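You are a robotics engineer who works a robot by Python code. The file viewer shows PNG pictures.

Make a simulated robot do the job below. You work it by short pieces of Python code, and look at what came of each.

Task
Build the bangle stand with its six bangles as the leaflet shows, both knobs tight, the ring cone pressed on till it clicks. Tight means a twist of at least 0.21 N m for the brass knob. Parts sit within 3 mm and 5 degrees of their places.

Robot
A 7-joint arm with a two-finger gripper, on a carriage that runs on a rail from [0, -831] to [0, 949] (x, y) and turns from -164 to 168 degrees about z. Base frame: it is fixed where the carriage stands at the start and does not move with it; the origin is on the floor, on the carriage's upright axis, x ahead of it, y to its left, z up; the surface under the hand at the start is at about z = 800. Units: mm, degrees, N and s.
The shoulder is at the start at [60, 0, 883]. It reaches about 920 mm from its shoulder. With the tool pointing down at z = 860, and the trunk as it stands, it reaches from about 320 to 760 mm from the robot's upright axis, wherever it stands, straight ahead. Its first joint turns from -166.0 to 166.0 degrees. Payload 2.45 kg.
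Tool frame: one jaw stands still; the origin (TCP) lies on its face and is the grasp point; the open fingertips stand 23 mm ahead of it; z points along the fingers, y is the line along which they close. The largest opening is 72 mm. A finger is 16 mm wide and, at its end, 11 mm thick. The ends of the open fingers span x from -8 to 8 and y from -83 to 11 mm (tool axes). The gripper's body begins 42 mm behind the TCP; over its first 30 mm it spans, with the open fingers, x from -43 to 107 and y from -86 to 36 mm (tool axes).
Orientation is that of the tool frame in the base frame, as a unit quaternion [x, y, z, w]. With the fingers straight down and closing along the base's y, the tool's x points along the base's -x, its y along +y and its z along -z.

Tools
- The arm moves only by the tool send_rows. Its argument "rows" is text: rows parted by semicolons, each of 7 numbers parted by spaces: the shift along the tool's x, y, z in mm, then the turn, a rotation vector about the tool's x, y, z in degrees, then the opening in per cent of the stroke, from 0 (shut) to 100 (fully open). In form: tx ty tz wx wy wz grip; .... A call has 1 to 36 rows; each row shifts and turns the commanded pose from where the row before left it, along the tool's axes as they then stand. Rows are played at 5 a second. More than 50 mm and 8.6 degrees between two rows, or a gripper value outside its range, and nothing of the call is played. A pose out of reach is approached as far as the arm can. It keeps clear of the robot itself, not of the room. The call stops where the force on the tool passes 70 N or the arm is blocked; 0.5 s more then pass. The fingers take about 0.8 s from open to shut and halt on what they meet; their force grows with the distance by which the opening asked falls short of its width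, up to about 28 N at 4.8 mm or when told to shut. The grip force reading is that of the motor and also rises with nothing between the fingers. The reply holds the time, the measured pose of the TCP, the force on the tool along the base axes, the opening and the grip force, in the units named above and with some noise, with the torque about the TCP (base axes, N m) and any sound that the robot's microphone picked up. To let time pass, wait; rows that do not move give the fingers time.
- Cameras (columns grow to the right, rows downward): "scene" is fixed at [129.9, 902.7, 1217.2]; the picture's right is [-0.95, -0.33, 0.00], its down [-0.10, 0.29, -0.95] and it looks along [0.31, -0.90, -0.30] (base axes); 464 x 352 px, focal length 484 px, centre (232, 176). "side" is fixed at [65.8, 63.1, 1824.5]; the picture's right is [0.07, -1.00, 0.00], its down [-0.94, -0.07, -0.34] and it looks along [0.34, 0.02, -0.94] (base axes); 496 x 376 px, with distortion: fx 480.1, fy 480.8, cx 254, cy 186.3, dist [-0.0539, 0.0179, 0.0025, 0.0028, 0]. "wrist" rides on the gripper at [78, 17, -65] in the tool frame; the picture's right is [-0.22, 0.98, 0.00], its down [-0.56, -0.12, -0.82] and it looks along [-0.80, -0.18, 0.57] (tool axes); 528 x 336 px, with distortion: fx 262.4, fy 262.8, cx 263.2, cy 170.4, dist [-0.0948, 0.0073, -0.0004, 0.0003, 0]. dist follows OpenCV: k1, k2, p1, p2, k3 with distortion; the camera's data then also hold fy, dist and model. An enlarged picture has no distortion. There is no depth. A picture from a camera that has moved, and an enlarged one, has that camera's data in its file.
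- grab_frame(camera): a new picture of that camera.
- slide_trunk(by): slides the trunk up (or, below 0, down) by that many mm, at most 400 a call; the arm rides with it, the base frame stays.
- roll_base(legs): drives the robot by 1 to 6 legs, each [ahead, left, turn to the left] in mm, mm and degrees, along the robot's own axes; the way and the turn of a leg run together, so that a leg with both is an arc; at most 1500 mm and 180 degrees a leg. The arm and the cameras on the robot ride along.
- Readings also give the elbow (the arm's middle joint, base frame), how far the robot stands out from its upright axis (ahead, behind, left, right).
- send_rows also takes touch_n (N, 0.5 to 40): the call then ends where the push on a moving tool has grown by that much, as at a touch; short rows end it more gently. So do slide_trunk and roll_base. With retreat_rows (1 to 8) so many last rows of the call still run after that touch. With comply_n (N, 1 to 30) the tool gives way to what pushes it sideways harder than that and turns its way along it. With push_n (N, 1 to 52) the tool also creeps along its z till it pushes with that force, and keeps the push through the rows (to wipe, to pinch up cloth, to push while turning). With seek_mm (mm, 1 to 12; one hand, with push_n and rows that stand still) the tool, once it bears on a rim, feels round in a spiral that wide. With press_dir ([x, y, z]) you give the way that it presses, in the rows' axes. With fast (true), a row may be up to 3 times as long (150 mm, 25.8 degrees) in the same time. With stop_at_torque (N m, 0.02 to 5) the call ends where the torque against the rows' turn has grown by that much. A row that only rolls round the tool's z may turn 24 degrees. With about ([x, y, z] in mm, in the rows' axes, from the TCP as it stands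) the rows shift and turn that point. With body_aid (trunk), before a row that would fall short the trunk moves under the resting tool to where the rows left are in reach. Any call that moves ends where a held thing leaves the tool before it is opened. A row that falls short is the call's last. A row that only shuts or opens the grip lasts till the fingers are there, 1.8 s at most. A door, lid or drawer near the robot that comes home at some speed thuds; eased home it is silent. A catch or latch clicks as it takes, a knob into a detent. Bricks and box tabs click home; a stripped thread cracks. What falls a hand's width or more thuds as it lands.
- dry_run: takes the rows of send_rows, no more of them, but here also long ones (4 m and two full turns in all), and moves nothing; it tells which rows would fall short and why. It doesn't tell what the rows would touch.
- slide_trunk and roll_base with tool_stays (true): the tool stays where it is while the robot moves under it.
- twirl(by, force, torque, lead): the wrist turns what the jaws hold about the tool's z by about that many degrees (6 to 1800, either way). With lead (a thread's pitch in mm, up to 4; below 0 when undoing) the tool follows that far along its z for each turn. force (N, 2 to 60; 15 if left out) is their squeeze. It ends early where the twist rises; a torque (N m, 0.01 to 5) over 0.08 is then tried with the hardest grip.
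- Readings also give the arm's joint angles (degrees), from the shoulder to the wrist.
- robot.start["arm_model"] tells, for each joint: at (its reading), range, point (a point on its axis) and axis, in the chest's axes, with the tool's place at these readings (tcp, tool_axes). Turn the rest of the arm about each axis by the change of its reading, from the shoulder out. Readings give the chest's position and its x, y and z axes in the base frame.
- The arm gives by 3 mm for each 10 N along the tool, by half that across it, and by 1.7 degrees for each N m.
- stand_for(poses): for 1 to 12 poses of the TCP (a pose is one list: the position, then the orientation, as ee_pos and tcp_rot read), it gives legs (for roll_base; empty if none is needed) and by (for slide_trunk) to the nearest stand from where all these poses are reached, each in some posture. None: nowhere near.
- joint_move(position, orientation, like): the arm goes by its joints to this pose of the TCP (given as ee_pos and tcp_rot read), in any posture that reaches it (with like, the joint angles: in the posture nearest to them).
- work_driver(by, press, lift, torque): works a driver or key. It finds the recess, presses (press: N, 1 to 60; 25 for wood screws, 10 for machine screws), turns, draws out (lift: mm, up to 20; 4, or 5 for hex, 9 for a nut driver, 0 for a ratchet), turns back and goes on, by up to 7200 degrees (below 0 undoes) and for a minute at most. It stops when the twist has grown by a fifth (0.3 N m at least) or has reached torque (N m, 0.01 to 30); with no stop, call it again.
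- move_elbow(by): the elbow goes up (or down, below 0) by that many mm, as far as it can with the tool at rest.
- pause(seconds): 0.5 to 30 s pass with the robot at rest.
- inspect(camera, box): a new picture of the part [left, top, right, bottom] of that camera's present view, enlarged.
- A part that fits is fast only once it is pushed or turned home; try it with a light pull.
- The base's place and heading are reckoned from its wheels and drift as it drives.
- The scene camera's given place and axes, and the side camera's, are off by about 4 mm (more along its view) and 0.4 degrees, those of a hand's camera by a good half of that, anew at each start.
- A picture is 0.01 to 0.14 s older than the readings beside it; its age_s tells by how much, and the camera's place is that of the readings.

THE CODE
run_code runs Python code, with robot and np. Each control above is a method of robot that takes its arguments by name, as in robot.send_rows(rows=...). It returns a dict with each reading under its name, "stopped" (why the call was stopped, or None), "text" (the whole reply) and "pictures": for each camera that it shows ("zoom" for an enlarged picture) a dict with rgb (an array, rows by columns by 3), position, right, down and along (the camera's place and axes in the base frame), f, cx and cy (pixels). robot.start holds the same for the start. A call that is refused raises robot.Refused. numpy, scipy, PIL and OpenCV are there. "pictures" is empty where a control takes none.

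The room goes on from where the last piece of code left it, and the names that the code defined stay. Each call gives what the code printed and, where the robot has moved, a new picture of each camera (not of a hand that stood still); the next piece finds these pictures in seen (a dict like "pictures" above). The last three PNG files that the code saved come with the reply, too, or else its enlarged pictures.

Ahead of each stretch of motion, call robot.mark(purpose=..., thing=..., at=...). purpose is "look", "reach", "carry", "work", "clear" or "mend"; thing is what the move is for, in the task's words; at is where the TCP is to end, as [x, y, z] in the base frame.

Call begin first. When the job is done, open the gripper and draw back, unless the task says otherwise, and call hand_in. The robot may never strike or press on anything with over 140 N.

Request:
begin()

```text
The code runs in /workdir/runs/start0.
t: 0.0
ee_pos: [319.8, 189.2, 1088.4]
tcp_rot: [0.0, 1.0, 0.0, 0.0]
contact_force: [-0.4, -0.9, 0.3]
torque: [0.01, -0.03, 0.0]
gripper_width: 72.1
gripper_force: 0.1
joint angles: [-35.3, -5.9, 0.8, 106.2, -28.7, 95.4, 7.2]
elbow: [56.7, -4.3, 1288.3]
trunk travel left (down, up): [-366.0, 224.0]
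robot x, y, heading: [-2.2, 2.4, 0.4]
stands out: [371.0, 228.0, 1159.0, 1041.0]
chest position: [0.4, -0.4, 882.7]
chest axes: [[1.0, 0.0, 0.0], [0.0, 1.0, 0.0], [0.0, 0.0, 1.0]]
at 0 s; pictures: scene, wrist, side
```

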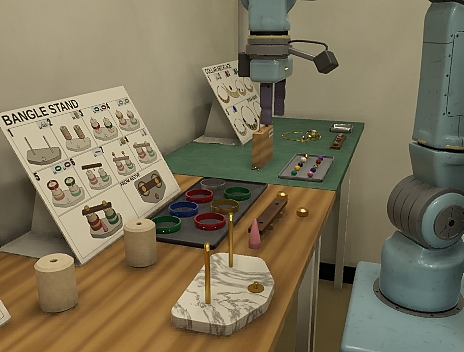

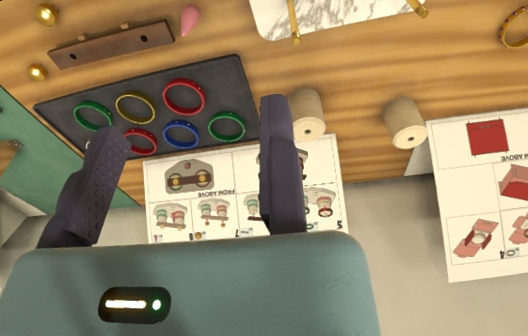

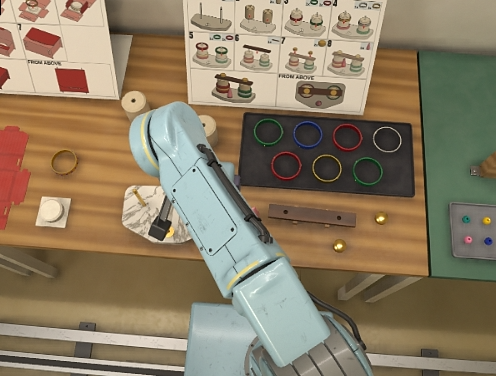

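```python
print(robot.start.keys())
print(robot.start['arm_model'])
r=robot.inspect(camera="scene", box=[0,80,190,270])
r=robot.inspect(camera="side", box=[180,0,380,120])
```

```text
dict_keys(['stopped', 'text', 't', 'ee_pos', 'tcp_rot', 'contact_force', 'torque', 'gripper_width', 'gripper_force', 'joint angles', 'elbow', 'trunk travel left (down, up)', 'robot x, y, heading', 'stands out', 'chest position', 'chest axes', 'pictures', 'arm_model'])
{'at': [-35.31, -5.88, 0.75, 106.21, -28.73, 95.42, 7.25], 'range': [[-164.0, 164.0], [-84.0, 118.0], [-147.0, 147.0], [2.0, 147.0], [-164.0, 164.0], [-164.0, 164.0], [-172.0, 172.0]], 'point': [[60.0, 0.0, -168.4], [60.0, 0.0, 0.0], [49.8, -7.2, 121.1], [56.8, -1.6, 407.7], [144.9, 62.5, 426.7], [320.2, 190.1, 387.2], [320.2, 190.1, 317.2]], 'axis': [[0.0, 0.0, -1.0], [-0.5781, 0.816, 0.0], [-0.0836, -0.0592, 0.9947], [-0.5887, 0.8084, -0.0014], [0.7954, 0.579, -0.1793], [-0.1092, 0.859, -0.5002], [0.0001, -0.0001, -1.0]], 'slides': [False, False, False, False, False, False, False], 'tcp': [320.2, 190.1, 205.6], 'tool_axes': [[-1.0, 0.0, -0.0001], [0.0, 1.0, -0.0001], [0.0001, -0.0001, -1.0]]}
at 0 s; pictures: 002_zoom.png, 003_zoom.png
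```

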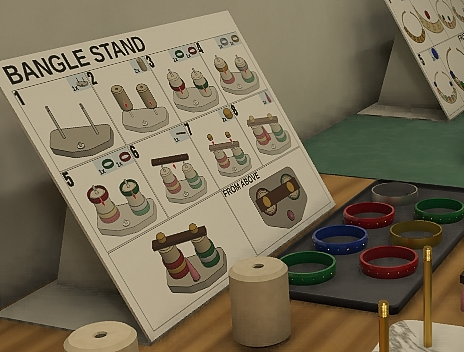

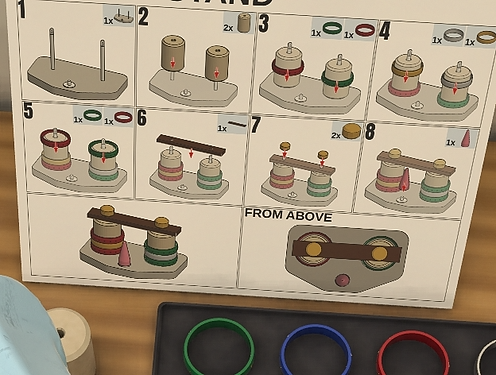

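```python
from PIL import Image
import cv2
def zoom(cam, box, name, scale=2):
    r=robot.inspect(camera=cam, box=box)
    p=r['pictures']['zoom']
    im=Image.fromarray(p['rgb'])
    im=im.resize((im.width*scale, im.height*scale), Image.LANCZOS)
    im.save(name)
    return p
a=zoom("side",[184,0,284,76],'a.png')
b=zoom("side",[278,0,378,76],'b.png')
c=zoom("side",[200,72,270,122],'c.png')
print({k:v for k,v in a.items() if k!='rgb'})
```

```text
{'position': array([  65.8,   63.1, 1824.5]), 'right': array([ 0.0709, -0.9975,  0.    ]), 'down': array([-0.938 , -0.0667, -0.3403]), 'along': array([ 0.3394,  0.0241, -0.9403]), 'f': 2314.8, 'cx': 346.7, 'cy': 908.4, 'age_s': 0.037}
at 0 s; pictures: a.png, b.png, c.png
```

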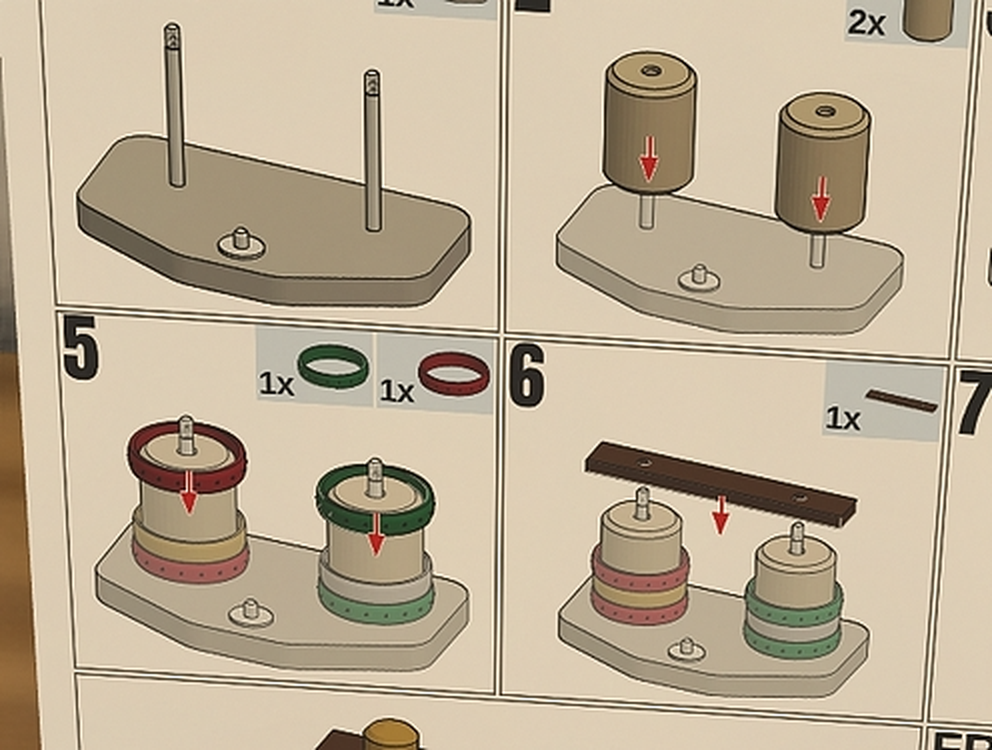

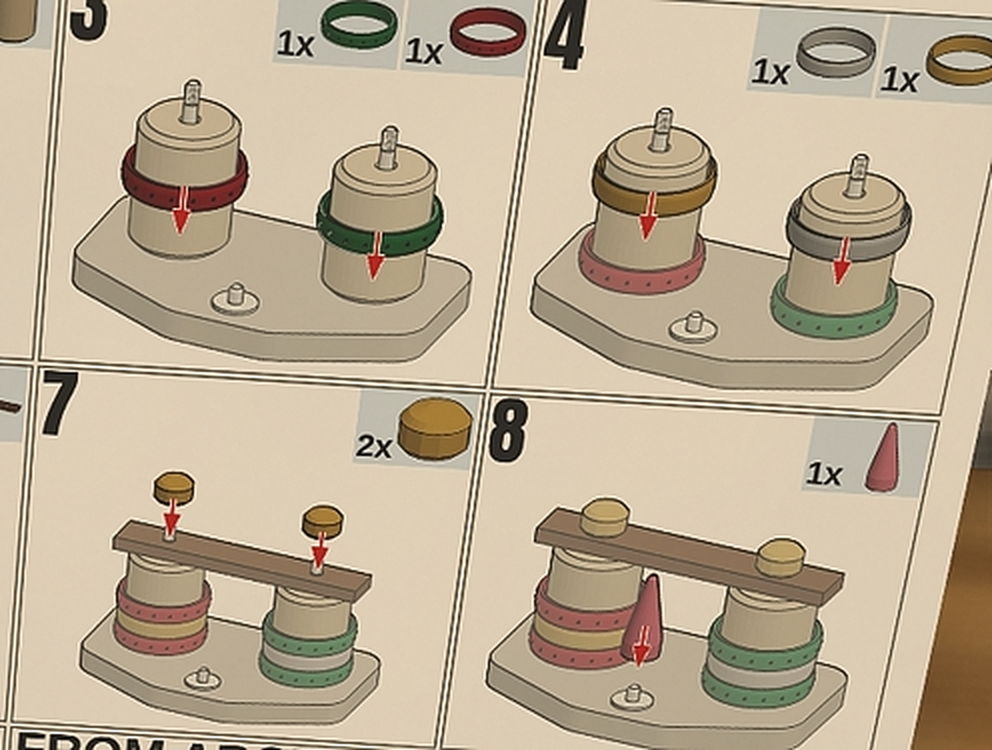

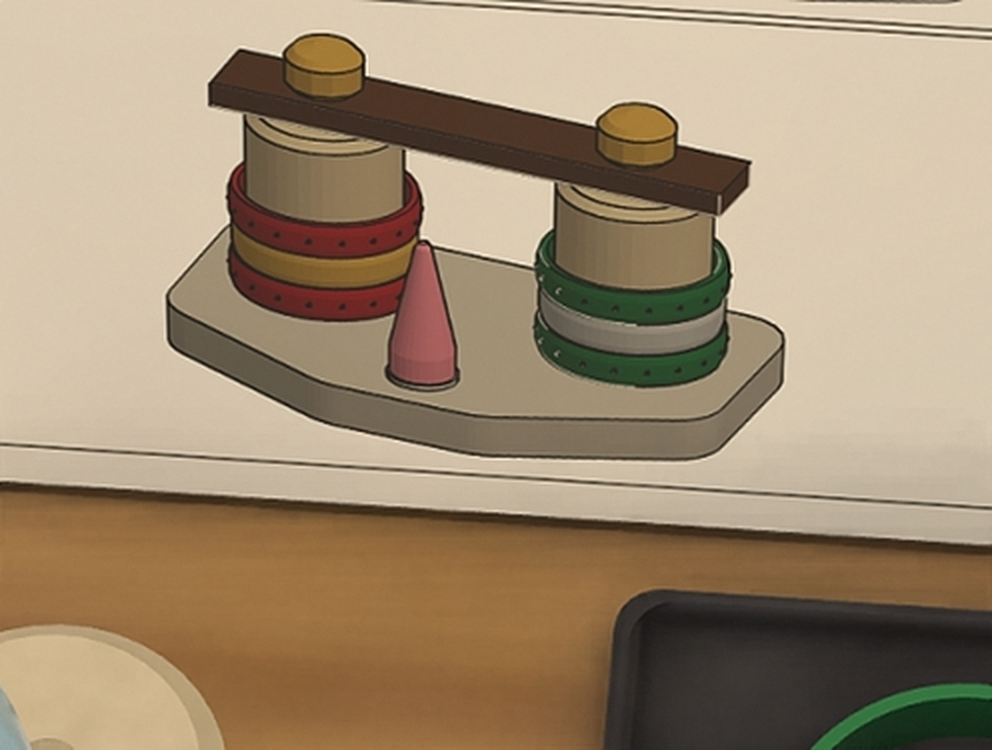

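```python
a=zoom("side",[280,68,360,120],'a.png')
b=zoom("side",[232,100,422,205],'b.png')
c=zoom("side",[245,180,405,270],'c.png')
```

```text
at 0 s; pictures: a.png, b.png, c.png
```

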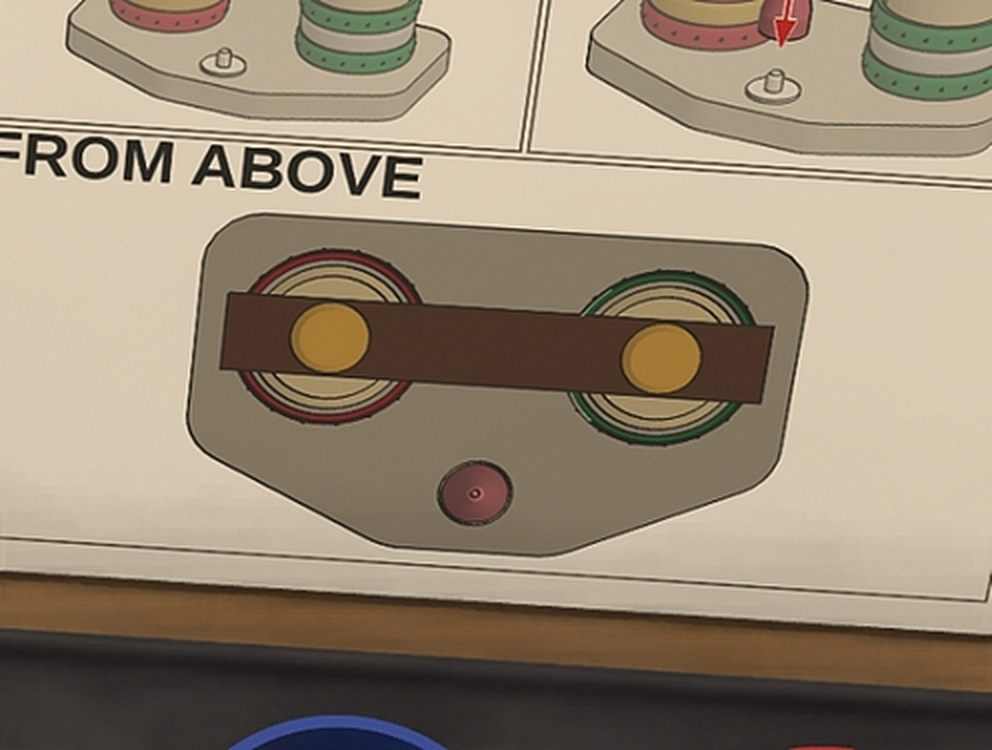

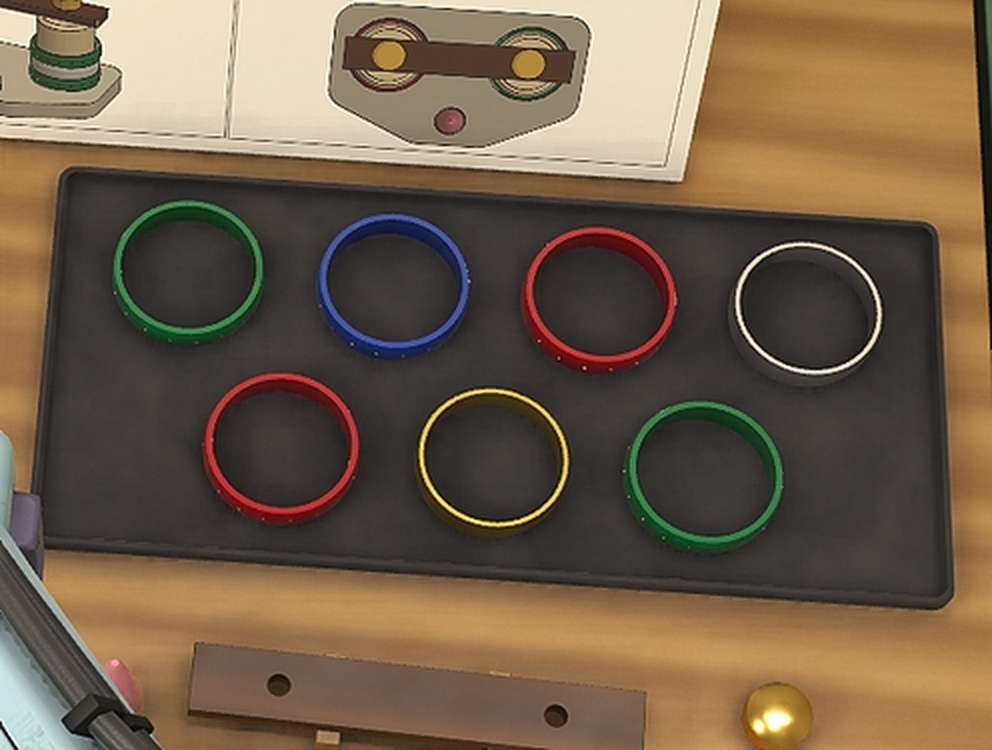

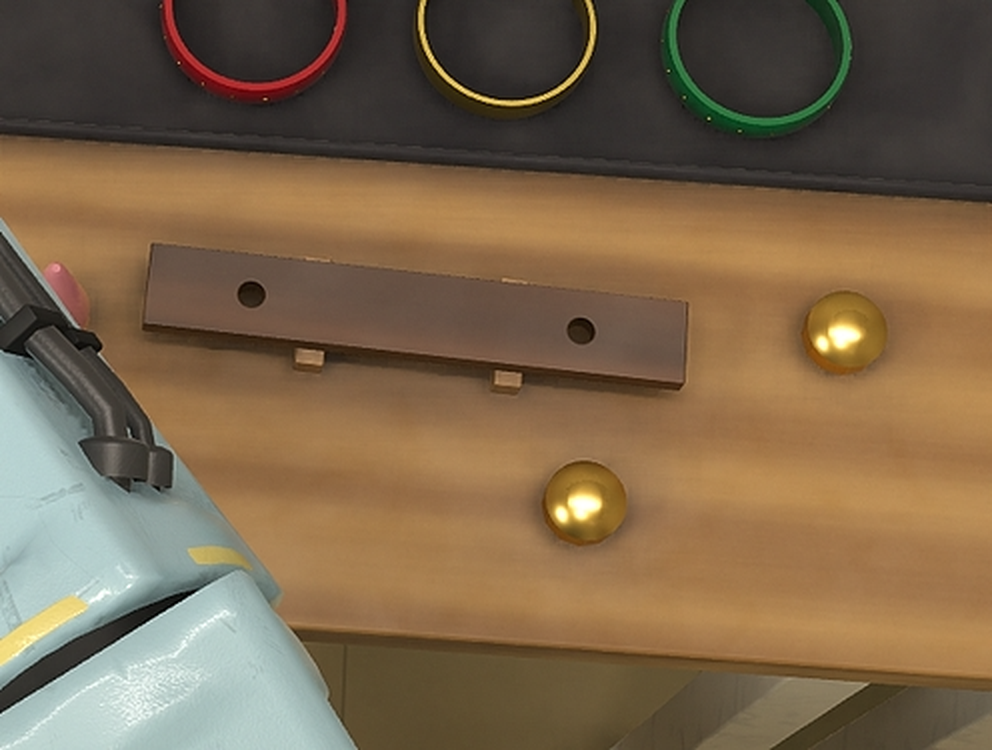

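```python
a=zoom("scene",[160,200,300,345],'a.png')
b=zoom("scene",[20,205,170,320],'b.png')
c=zoom("scene",[230,180,330,260],'c.png')
```

```text
at 0 s; pictures: a.png, b.png, c.png
```

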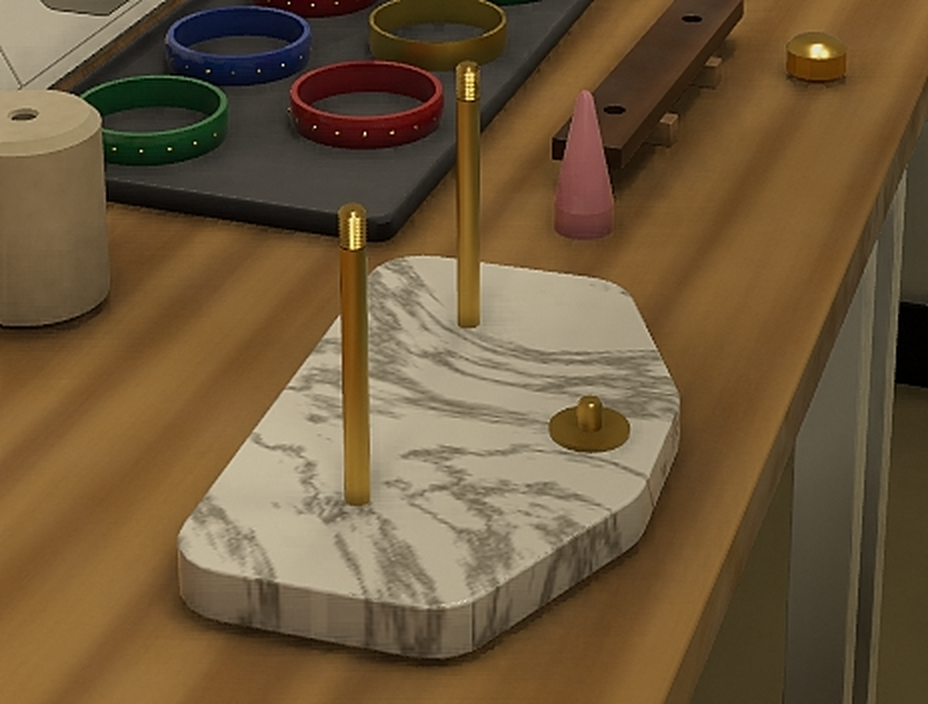

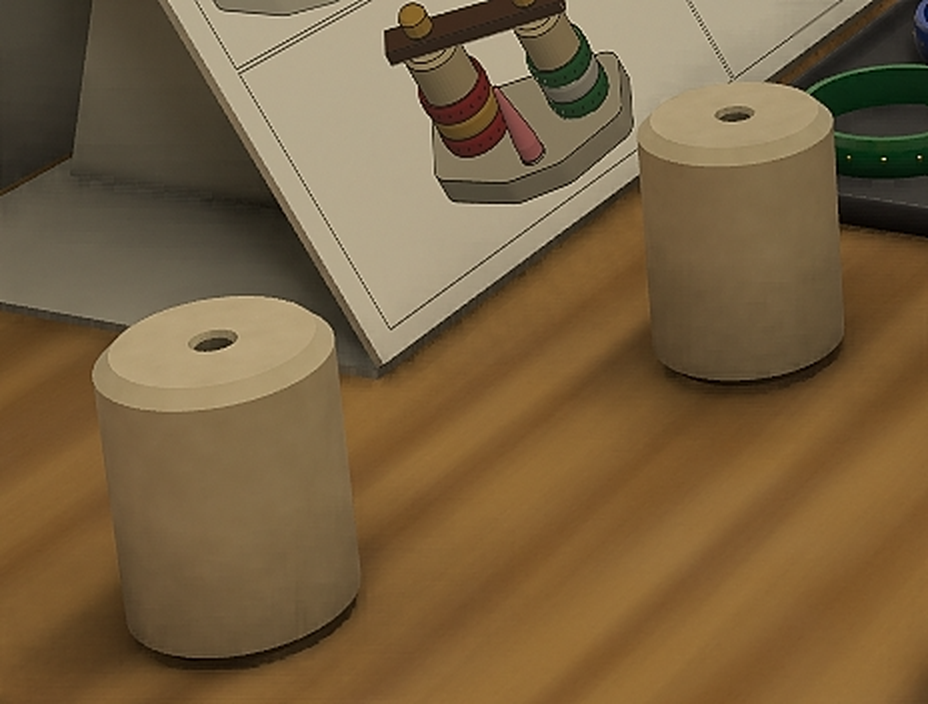

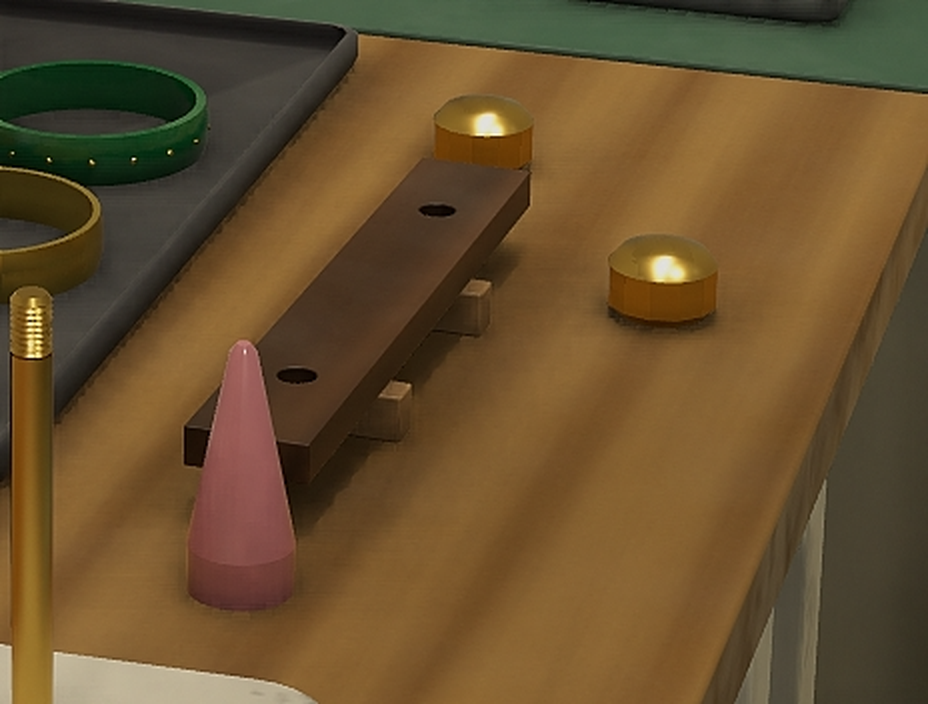

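```python
Z={}
def zoom(cam, box, name, scale=2, save=True):
    r=robot.inspect(camera=cam, box=box)
    p=dict(r['pictures']['zoom']); p['scale']=scale; p['cam']=cam
    im=Image.fromarray(p['rgb'])
    im=im.resize((im.width*scale, im.height*scale), Image.LANCZOS)
    if save: im.save(name+'.png')
    Z[name]=p
    return p
for n,p in zip(['sc_base','sc_rolls','sc_small'],[a,b,c]):
    p=dict(p); p['scale']=2; p['cam']='scene'; Z[n]=p
def ray(p,u,v):
    if isinstance(p,str): p=Z[p]
    s=p.get('scale',1)
    d=np.array(p['along'])+np.array(p['right'])*(u/s-p['cx'])/p['f']+np.array(p['down'])*(v/s-p['cy'])/p.get('fy',p['f'])
    return np.array(p['position'],float), d/np.linalg.norm(d)
def onz(p,u,v,z):
    o,d=ray(p,u,v); return o+d*(z-o[2])/d[2]
def tri(*obs):
    A=np.zeros((3,3));b=np.zeros(3);rs=[]
    for ob in obs:
        o,d=ray(*ob); M=np.eye(3)-np.outer(d,d); A+=M;b+=M@o; rs.append((o,M))
    x=np.linalg.solve(A,b)
    return x.round(1), [round(float(np.linalg.norm(M@(x-o))),1) for o,M in rs]
def proj(p,X):
    if isinstance(p,str): p=Z[p]
    s=p.get('scale',1)
    d=np.asarray(X,float)-p['position']; z=d@p['along']
    return np.stack([(d@p['right']/z*p['f']+p['cx'])*s,(d@p['down']/z*p.get('fy',p['f'])+p['cy'])*s],-1)
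np.set_printoptions(suppress=True,precision=2)
zoom("wrist",[240,0,440,160],'w0_rolls')
zoom("wrist",[15,0,255,165],'w0_small')
zoom("side",[100,80,240,250],'sd_base')
print({k:v for k,v in Z['w0_rolls'].items() if k!='rgb'})
print({k:v for k,v in robot.start['pictures']['wrist'].items() if k!='rgb'})
```

```text
{'position': array([ 242.1,  207.3, 1153.2]), 'right': array([0.22, 0.98, 0.  ]), 'down': array([ 0.56, -0.12,  0.82]), 'along': array([ 0.8 , -0.18, -0.57]), 'f': 497.3, 'cx': 102.7, 'cy': 354.5, 'age_s': 0.037, 'scale': 2, 'cam': 'wrist'}
{'position': array([ 242.1,  207.3, 1153.2]), 'right': array([0.22, 0.98, 0.  ]), 'down': array([ 0.56, -0.12,  0.82]), 'along': array([ 0.8 , -0.18, -0.57]), 'f': 262.4, 'cx': 263.2, 'cy': 170.4, 'fy': 262.8, 'dist': array([-0.09,  0.01, -0.  ,  0.  ,  0.  ]), 'model': 'radial', 'age_s': 0.037}
at 0 s; pictures: w0_rolls.png, w0_small.png, sd_base.png
```

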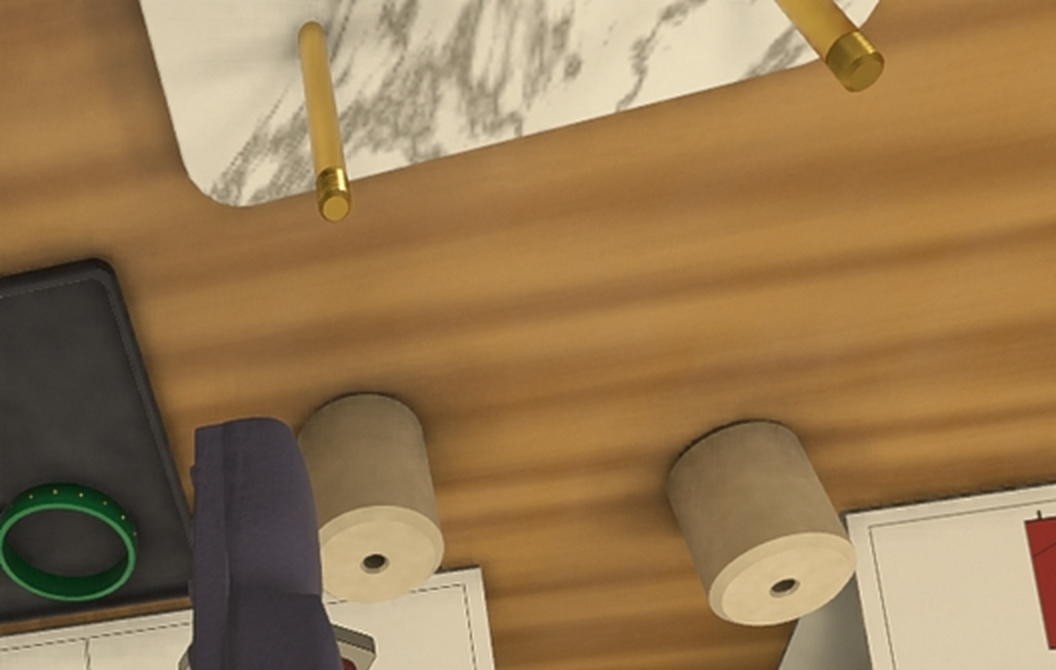

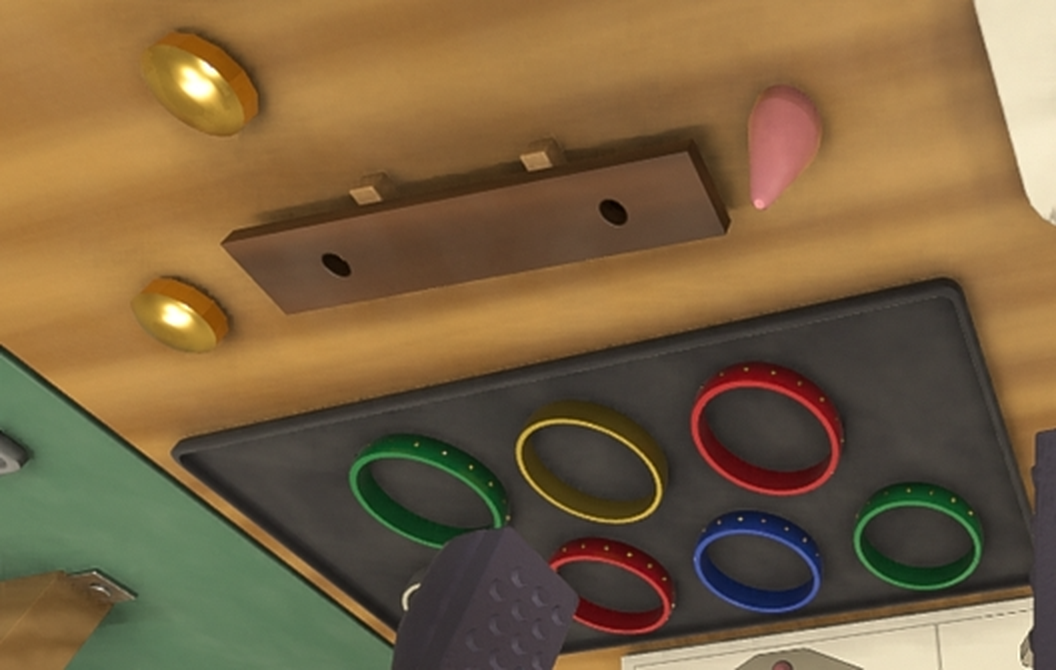

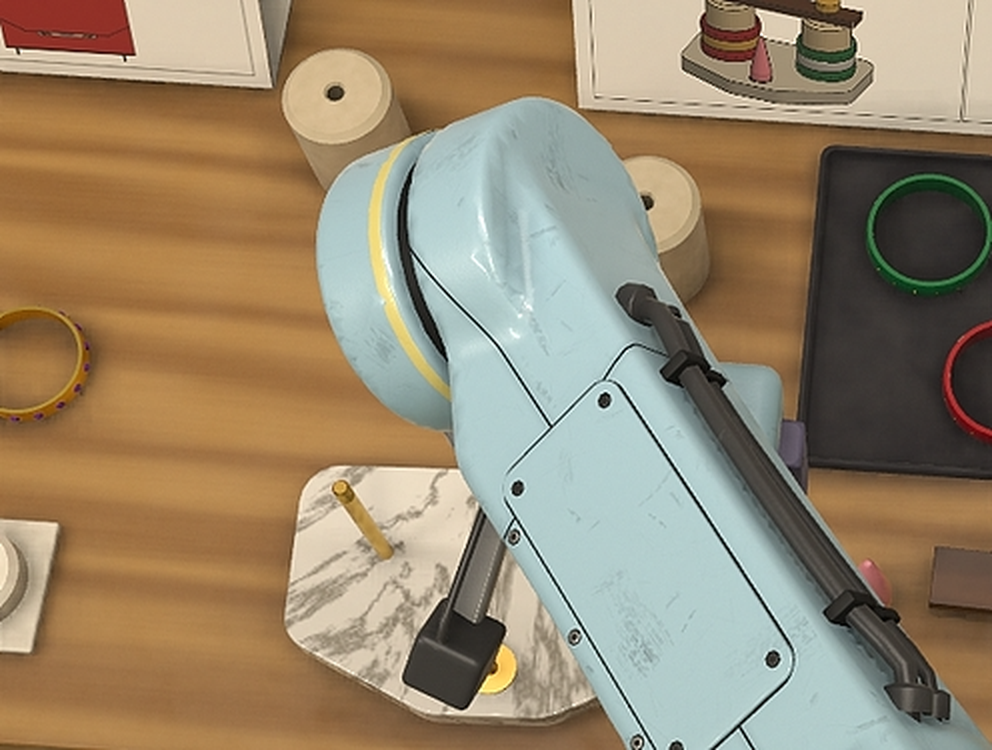

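```python
np.set_printoptions(suppress=True,precision=4)
zoom("side",[232,100,422,205],'sd_tray',save=False)
zoom("side",[245,180,405,270],'sd_small',save=False)
print({k:v for k,v in robot.start['pictures']['wrist'].items() if k!='rgb'})
OBS={
'rollA':[('sc_rolls',213,340),('w0_rolls',784,586),('sd_base',335,93)],
'rollB':[('sc_rolls',734,114),('w0_rolls',375,562),('sd_base',646,203)],
'postL_top':[('sc_base',352,207),('w0_rolls',864,73),('sd_base',341,487)],
'postR_top':[('sc_base',468,64),('w0_rolls',335,207)],
'postL_bot':[('sc_base',357,500),('sd_base',384,552)],
'postR_bot':[('sc_base',469,323),('w0_rolls',310,33)],
'cone_tip':[('sc_small',243,342),('w0_small',760,204),('sd_small',54,268)],
'holeL':[('sc_small',297,375),('w0_small',613,212),('sd_small',251,294)],
'holeR':[('sc_small',437,210.5),('w0_small',336,265),('sd_small',581,331)],
'bar_c1':[('sc_small',309,446),('w0_small',691,150),('sd_small',143,324)],
'bar_c2':[('sc_small',184,428),('w0_small',725,233),('sd_small',152,244)],
'bar_c3':[('sc_small',529,171),('w0_small',221,243),('sd_small',684,383)],
'bar_c4':[('sc_small',424,159),('w0_small',287,314),('sd_small',688,302)],
}
for k,o in OBS.items(): print(k,*tri(*o))
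```

```text
{'position': array([ 242.1,  207.3, 1153.2]), 'right': array([0.2179, 0.9759, 0.    ]), 'down': array([ 0.558 , -0.1246,  0.8204]), 'along': array([ 0.8007, -0.1788, -0.5718]), 'f': 262.4, 'cx': 263.2, 'cy': 170.4, 'fy': 262.8, 'dist': array([-0.0948,  0.0073, -0.0004,  0.0003,  0.    ]), 'model': 'radial', 'age_s': 0.037}
rollA [593.8 373.7 876.8] [0.6, 0.7, 0.7]
rollB [542.6 209.1 876.7] [0.6, 0.8, 0.5]
postL_top [367.  324.7 919.2] [1.0, 0.9, 0.9]
postR_top [370.8 209.9 919.6] [0.9, 0.9]
postL_bot [366.2 326.6 822.6] [0.8, 0.8]
postR_bot [371.  209.7 822.3] [1.2, 1.2]
cone_tip [366.2  85.4 860.7] [1.3, 1.6, 0.5]
holeL [373.   16.5 823.9] [1.5, 1.8, 0.5]
holeR [368.2 -99.6 823. ] [1.5, 2.0, 0.6]
bar_c1 [359.7  54.4 823.5] [1.7, 2.5, 1.2]
bar_c2 [389.3  52.2 823.2] [1.2, 1.6, 0.5]
bar_c3 [ 352.  -135.5  822.6] [1.5, 2.2, 0.8]
bar_c4 [ 381.3 -137.1  822.4] [1.8, 2.1, 0.6]
at 0 s; pictures: 016_zoom.png, 017_zoom.png
```

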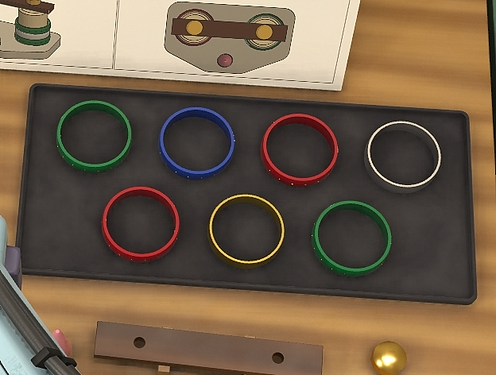

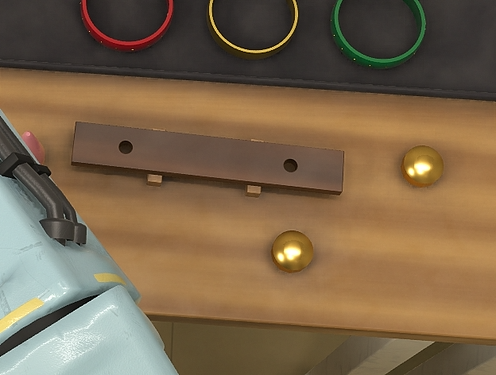

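```python
zoom("scene",[225,15,355,145],'sc_grip')
zoom("scene",[140,165,275,255],'sc_tray')
zoom("wrist",[0,0,528,336],'w0_all')
```

```text
at 0 s; pictures: sc_grip.png, sc_tray.png, w0_all.png
```

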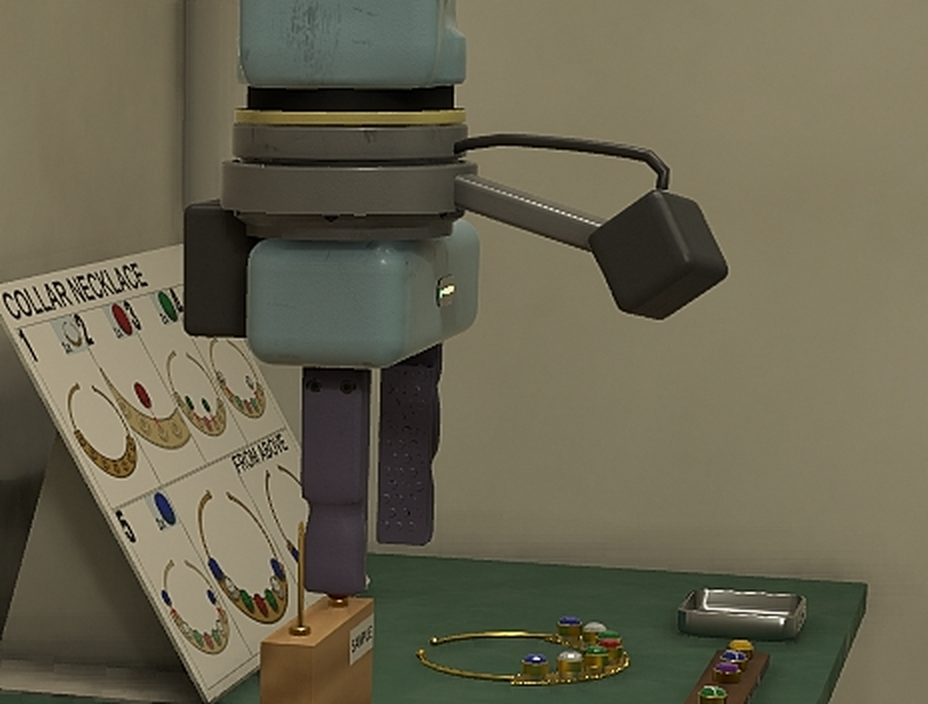

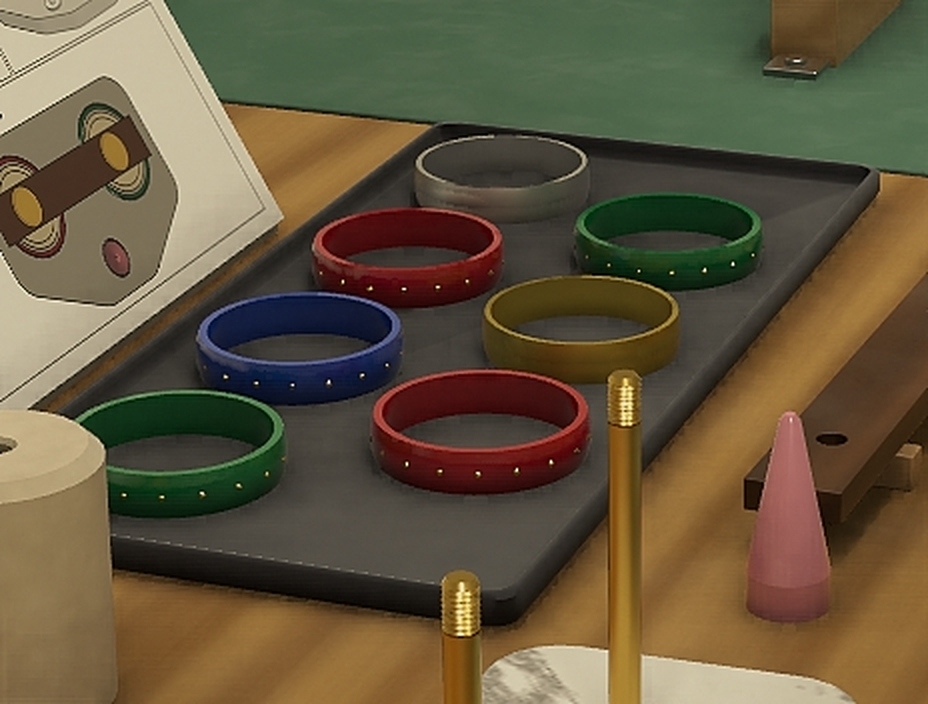

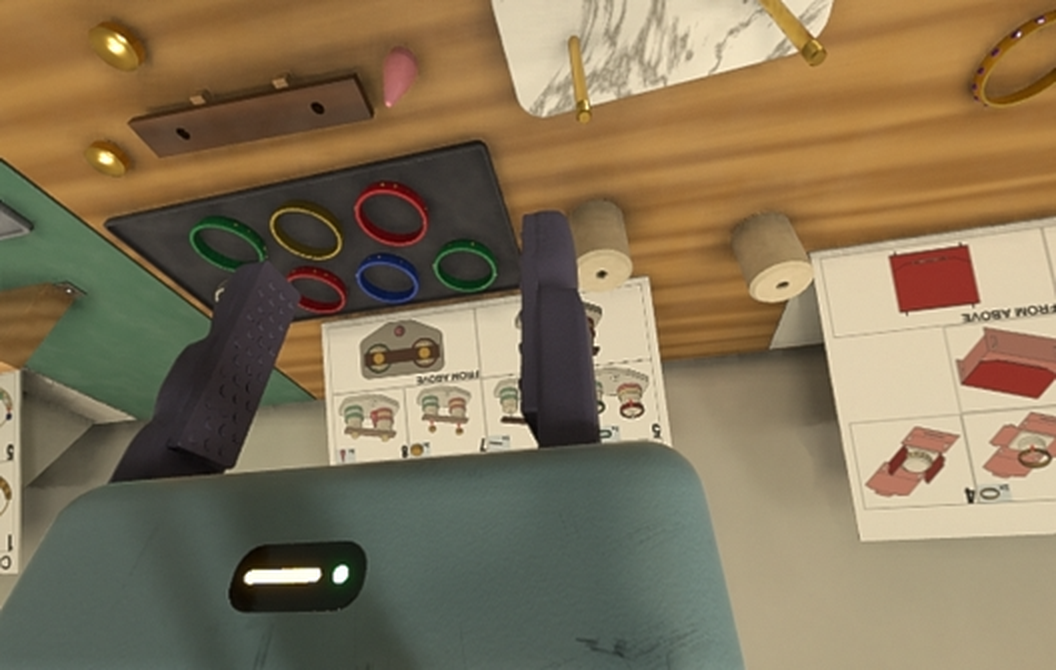

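```python
np.set_printoptions(suppress=True,precision=2)
B={'G1':[('sd_tray',188.5,268),('sc_tray',180,434),('w0_small',917,546)],
'Bl':[('sd_tray',394,281.5),('sc_tray',300,329),('w0_small',757,571)],
'R2':[('sd_tray',600.5,294.5),('sc_tray',408,238)],
'Si':[('sd_tray',808.5,308),('sc_tray',502,161)],
'R1':[('sd_tray',282,443.5),('sc_tray',481,413),('w0_small',765,437)],
'Go':[('sd_tray',494,458.5),('sc_tray',581,311),('w0_small',589,470)],
'G2':[('sd_tray',706,471.5),('sc_tray',668,224)]}
for k,o in B.items():
    x,e=tri(*o); print(k,x,e)
for k,(l,r,v) in {'G1':(113,264,268),'R1':(205,359,443),'Go':(418,570,458),'Si':(734,883,308)}.items():
    print(k,np.linalg.norm(onz('sd_tray',l,v,820)-onz('sd_tray',r,v,820)))
def width(p,u1,v1,u2,v2,X):
    p=Z[p]; z=(np.array(X)-p['position'])@p['along']
    o,d1=ray(p,u1,v1);o,d2=ray(p,u2,v2)
    return np.linalg.norm(np.array(X)-o)*np.arccos(d1@d2)
print('roll',width('sc_rolls',93,380,336,340,[594,374,872]),width('sc_rolls',639,135,834,118,[542,209,872]))
print('roll hole',width('sc_rolls',189,344,238,336,[594,374,877]))
print('post',width('sc_base',342,300,368,300,[367,325,890]),width('sc_base',339,230,366,230,[367,325,912]),width('sc_small',11,400,54,400,[371,210,900]))
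print('barhole',width('sd_small',237,294,266,294,[373,16,823]))
print('cone',width('sc_small',188,570,296,570,[366,85,810]))
k1=tri(('sc_small',663,262),('sd_small',585,501),('w0_small',193,88)); print('knob1',k1)
k2=tri(('sc_small',484,118),('sd_small',846,331),('w0_small',174,318)); print('knob2',k2)
print('knob',width('sc_small',608,280,718,280,k1[0]),width('sd_small',543,502,627,502,k1[0]))
print('disc',tri(('sc_base',589.5,427),('sd_base',491,668)),onz('sc_base',589.5,427,824))
print('peg',width('sc_base',577,415,602,415,[310,268,828]),width('sc_base',549,427,630,427,[310,268,828]))
def circ(c,r,n=90):
    a=np.linspace(0,2*np.pi,n); return np.array(c,float)+np.stack([r*np.cos(a),r*np.sin(a),0*a],1)
def overlay(name,curves,out=None,dots=True):
    p=Z[name]; s=p['scale']
    im=np.array(Image.fromarray(p['rgb']).resize((p['rgb'].shape[1]*s,p['rgb'].shape[0]*s),Image.LANCZOS))
    for c in curves:
        for u,v in proj(p,np.atleast_2d(c)):
            if abs(u)<5000 and abs(v)<5000: cv2.circle(im,(int((u-.5)*16),int((v-.5)*16)),14,(0,255,255),-1,cv2.LINE_AA,4)
    Image.fromarray(im).save((out or name+'_o')+'.png')
cs=[circ([593.8,373.7,873],27),circ([593.8,373.7,807],27),circ([542.6,209.1,873],27),circ([542.6,209.1,807],27)]
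overlay('sc_rolls',cs)
cs=[circ([*k1[0][:2],z],15,40) for z in (803,813)]+[circ([*k2[0][:2],z],15,40) for z in (803,813)]+[circ([366.2,85.4,z],12,40) for z in (803,813)]
overlay('sc_small',cs)
```

```text
G1 [564.8  65.7 819.8] [0.7, 2.2, 1.7]
Bl [565.6 -26.  819.2] [0.4, 1.1, 1.2]
R2 [ 565.2 -118.4  819.2] [0.5, 0.5]
Si [ 565.3 -210.8  818.8] [0.5, 0.5]
R1 [483.8  20.  818.6] [0.6, 1.1, 0.9]
Go [483.9 -72.2 818.3] [0.5, 0.8, 1.0]
G2 [ 483.7 -164.7  818.4] [0.6, 0.6]
G1 67.479282666909
R1 67.04371992980312
Go 66.02695438511662
Si 66.18472803305326
roll 56.193769404976464 55.604224324516075
roll hole 11.312564465889707
post 7.667688626482987 7.886469110555182 8.03285814106593
barhole 10.18819144965252
cone 23.654318232439678
knob1 (array([ 309.5, -102.8,  814.5]), [1.5, 0.8, 2.1])
knob2 (array([ 377.3, -194.2,  814.1]), [1.5, 0.9, 2.1])
knob 27.714260393497224 28.656936689814508
disc (array([310.6, 265.2, 823.8]), [0.7, 0.7]) [309.77 265.71 824.  ]
peg 7.936448106277665 25.683485447164006
at 0 s; pictures: sc_rolls_o.png, sc_small_o.png
```

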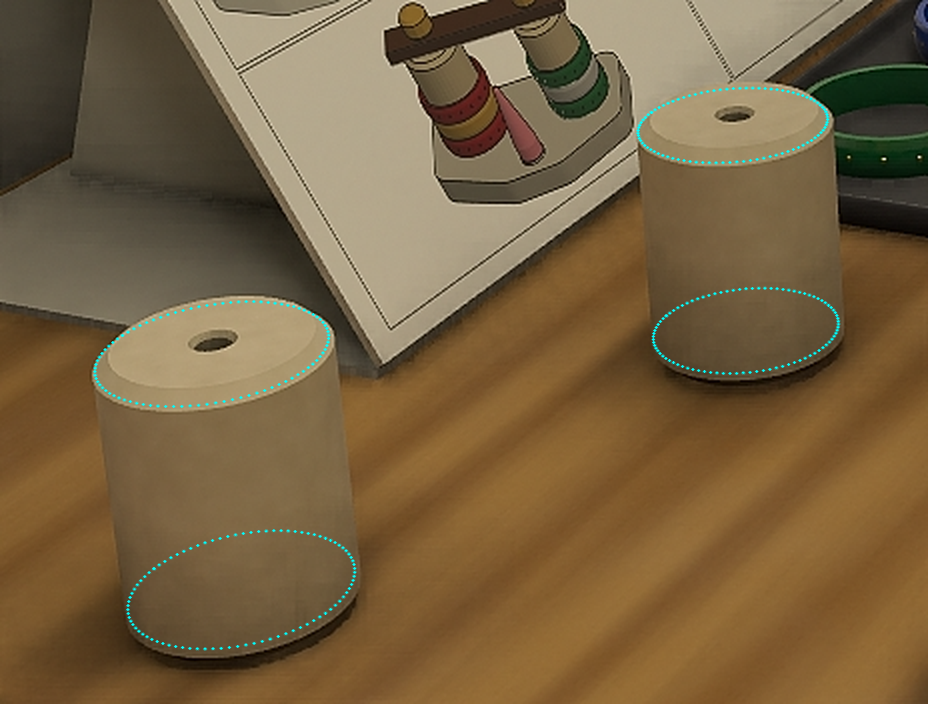

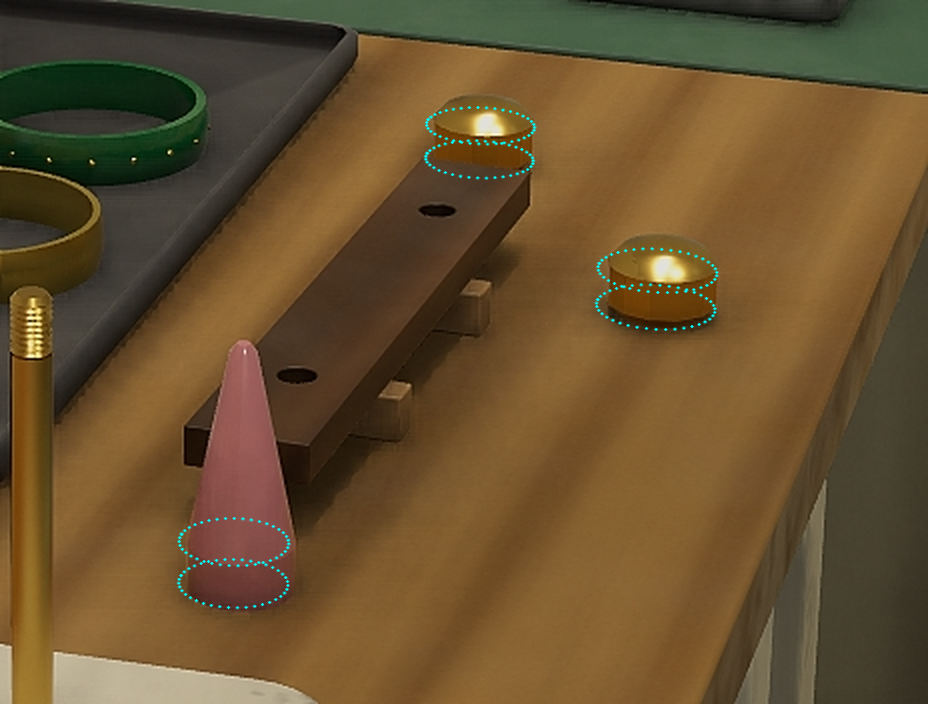

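```python
r=robot.grab_frame(camera='wrist'); print(r['text']); print({k:v for k,v in r.items() if k not in('pictures','text')})
from scipy.spatial.transform import Rotation as Rot
R0=Rot.from_quat([0,1,0,0])
def ori(yaw=0,tilt=0): return Rot.from_euler('z',yaw,degrees=True)*R0*Rot.from_euler('y',tilt,degrees=True)
def P(p,yaw=0,tilt=0): return [float(x) for x in p]+[float(x) for x in ori(yaw,tilt).as_quat()]
poses=[P([594,410,870]),P([594,410,1010]),P([367,353,1010]),P([371,238,1010]),P([371,238,880]),P([565,-175,832]),P([310,-85,828]),P([377,-178,828]),P([310,277,850]),P([366,100,828]),P([352,-41,838],90),P([390,-41,838],-90)]
print(robot.stand_for(poses=poses)['text'])
for p in poses: print(p[:3],robot.stand_for(poses=[p])['text'])
```

```text
taken
{'stopped': None, 'taken': ''}
legs: [[0.0, 75.1, 0.0]]
by: 200.0
[594.0, 410.0, 870.0] legs: [[0.0, 225.1, 0.0]]
by: 0.0
[594.0, 410.0, 1010.0] legs: [[0.0, 225.1, 0.0]]
by: 200.0
[367.0, 353.0, 1010.0] legs: []
by: 0.0
[371.0, 238.0, 1010.0] legs: []
by: 0.0
[371.0, 238.0, 880.0] legs: []
by: 0.0
[565.0, -175.0, 832.0] legs: []
by: 0.0
[310.0, -85.0, 828.0] legs: []
by: 0.0
[377.0, -178.0, 828.0] legs: []
by: 0.0
[310.0, 277.0, 850.0] legs: []
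by: 0.0
[366.0, 100.0, 828.0] legs: []
by: 0.0
[352.0, -41.0, 838.0] legs: []
by: 0.0
[390.0, -41.0, 838.0] legs: []
by: 0.0
at 0 s; pictures: scene, wrist, side
```

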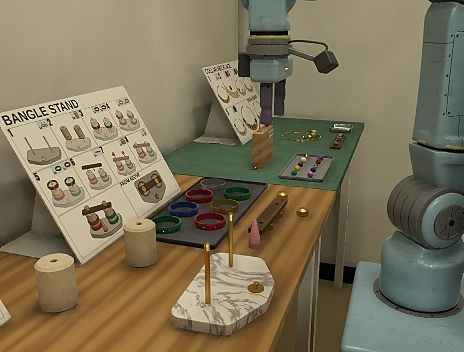

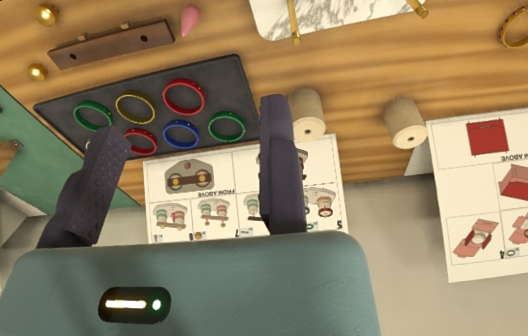

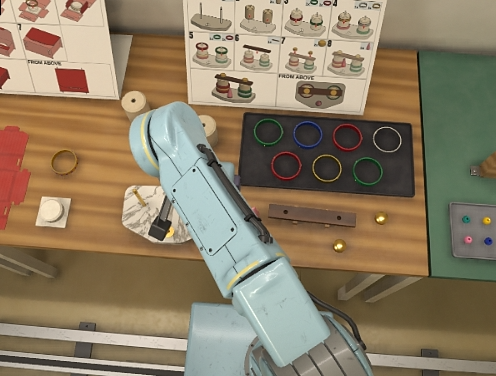

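```python
ST={'p':np.array([320.1,190.2,1088.3]),'R':R0,'g':100.0}
LOG=[]
def blend(pts,rad):
    pts=[np.array(p,float) for p in pts]; out=[pts[0]]
    rads=rad if hasattr(rad,'__len__') else [rad]*(len(pts)-2)
    for i in range(1,len(pts)-1):
        a,b,c=pts[i-1],pts[i],pts[i+1]
        la,lc=np.linalg.norm(a-b),np.linalg.norm(c-b)
        ra=min(rads[i-1],la*(1 if i==1 else .5)); rc=min(rads[i-1],lc*(1 if i==len(pts)-2 else .5))
        s=b+(a-b)/la*ra; e=b+(c-b)/lc*rc
        for t in np.linspace(0,1,15): out.append((1-t)**2*s+2*t*(1-t)*b+t*t*e)
    out.append(pts[-1]); return np.array(out)
def plan(way,R=None,g=None,step=40,rad=50,acc=14,rot_span=(0,1),g_span=(0,1),st=None,minrows=1):
    st=st or ST
    pl=blend([st['p']]+list(way),rad)
    s=np.r_[0,np.cumsum(np.linalg.norm(np.diff(pl,axis=0),axis=1))]; L=max(s[-1],1e-6)
    R=R if R is not None else st['R']; g=st['g'] if g is None else g
    rv=(st['R'].inv()*R).as_rotvec()
    n=minrows
    while True:
        v=np.minimum(step,acc*np.minimum(np.arange(1,n+1),np.arange(n,0,-1))-acc*0.3)
        if v.sum()>=L:
            f=np.cumsum(v)/v.sum()
            fr=np.clip((f-rot_span[0])/(rot_span[1]-rot_span[0]),0,1)
            if np.degrees(np.linalg.norm(rv))*np.diff(np.r_[0,fr]).max()<8.3: break
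        n+=1
    fg=np.clip((f-g_span[0])/(g_span[1]-g_span[0]),0,1)
    return [(np.array([np.interp(fi*L,s,pl[:,k]) for k in range(3)]),st['R']*Rot.from_rotvec(rv*ri),st['g']+(g-st['g'])*gi) for fi,ri,gi in zip(f,fr,fg)]
def torows(tr,st=None):
    st=st or ST; p,R=st['p'],st['R']; rows=[]
    for q,Q,g in tr:
        d=R.inv().apply(q-p); w=(R.inv()*Q).as_rotvec(degrees=True)
        rows.append(' '.join('%.3f'%x for x in [*d,*w,g])); p,R=q,Q
    return '; '.join(rows)
def show(r):
    LOG.append(r)
    e=(Rot.from_quat(r['tcp_rot'])*ST['R'].inv()).as_rotvec(degrees=True)
    print('t',r['t'],'stop',r['stopped'],'pos',r['ee_pos'],'cmd',ST['p'].round(1),'rot err',e,'F',r['contact_force'],'T',r['torque'],'w',r['gripper_width'],'gf',r['gripper_force'])
    std=('t:','ee_pos','tcp_rot','contact_force','torque:','gripper_','elbow','trunk travel','robot x','stands out','chest')
    print('   ',' | '.join(l for l in r['text'].split('\n') if not l.startswith(std)))
def run(tr,**kw):
    r=robot.send_rows(rows=torows(tr),**kw)
    ST['p'],ST['R'],ST['g']=tr[-1]
    show(r)
    if r['stopped'] or 'push_n' in kw or 'comply_n' in kw:
        ST['p']=np.array(r['ee_pos'],float)
    return r
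def hold(g,n=1): return [(ST['p'].copy(),ST['R'],g)]*n
def tcp_for(c,rad,yaw=0,tilt=0): return np.array(c,float)+ori(yaw,tilt).apply([0,rad,0])
rollA=np.array([593.8,373.7,876.8]); rollB=np.array([542.6,209.1,876.7])
for yaw in (0,25):
    t=tcp_for(rollA,33,yaw)
    tr=plan([t+[0,0,90],t+[0,0,-7]],R=ori(yaw),rad=40)
    print(len(tr),robot.dry_run(rows=torows(tr))['text'])
```

```text
14 every row is in reach
14 every row is in reach
at 0 s; pictures: scene, wrist, side
```

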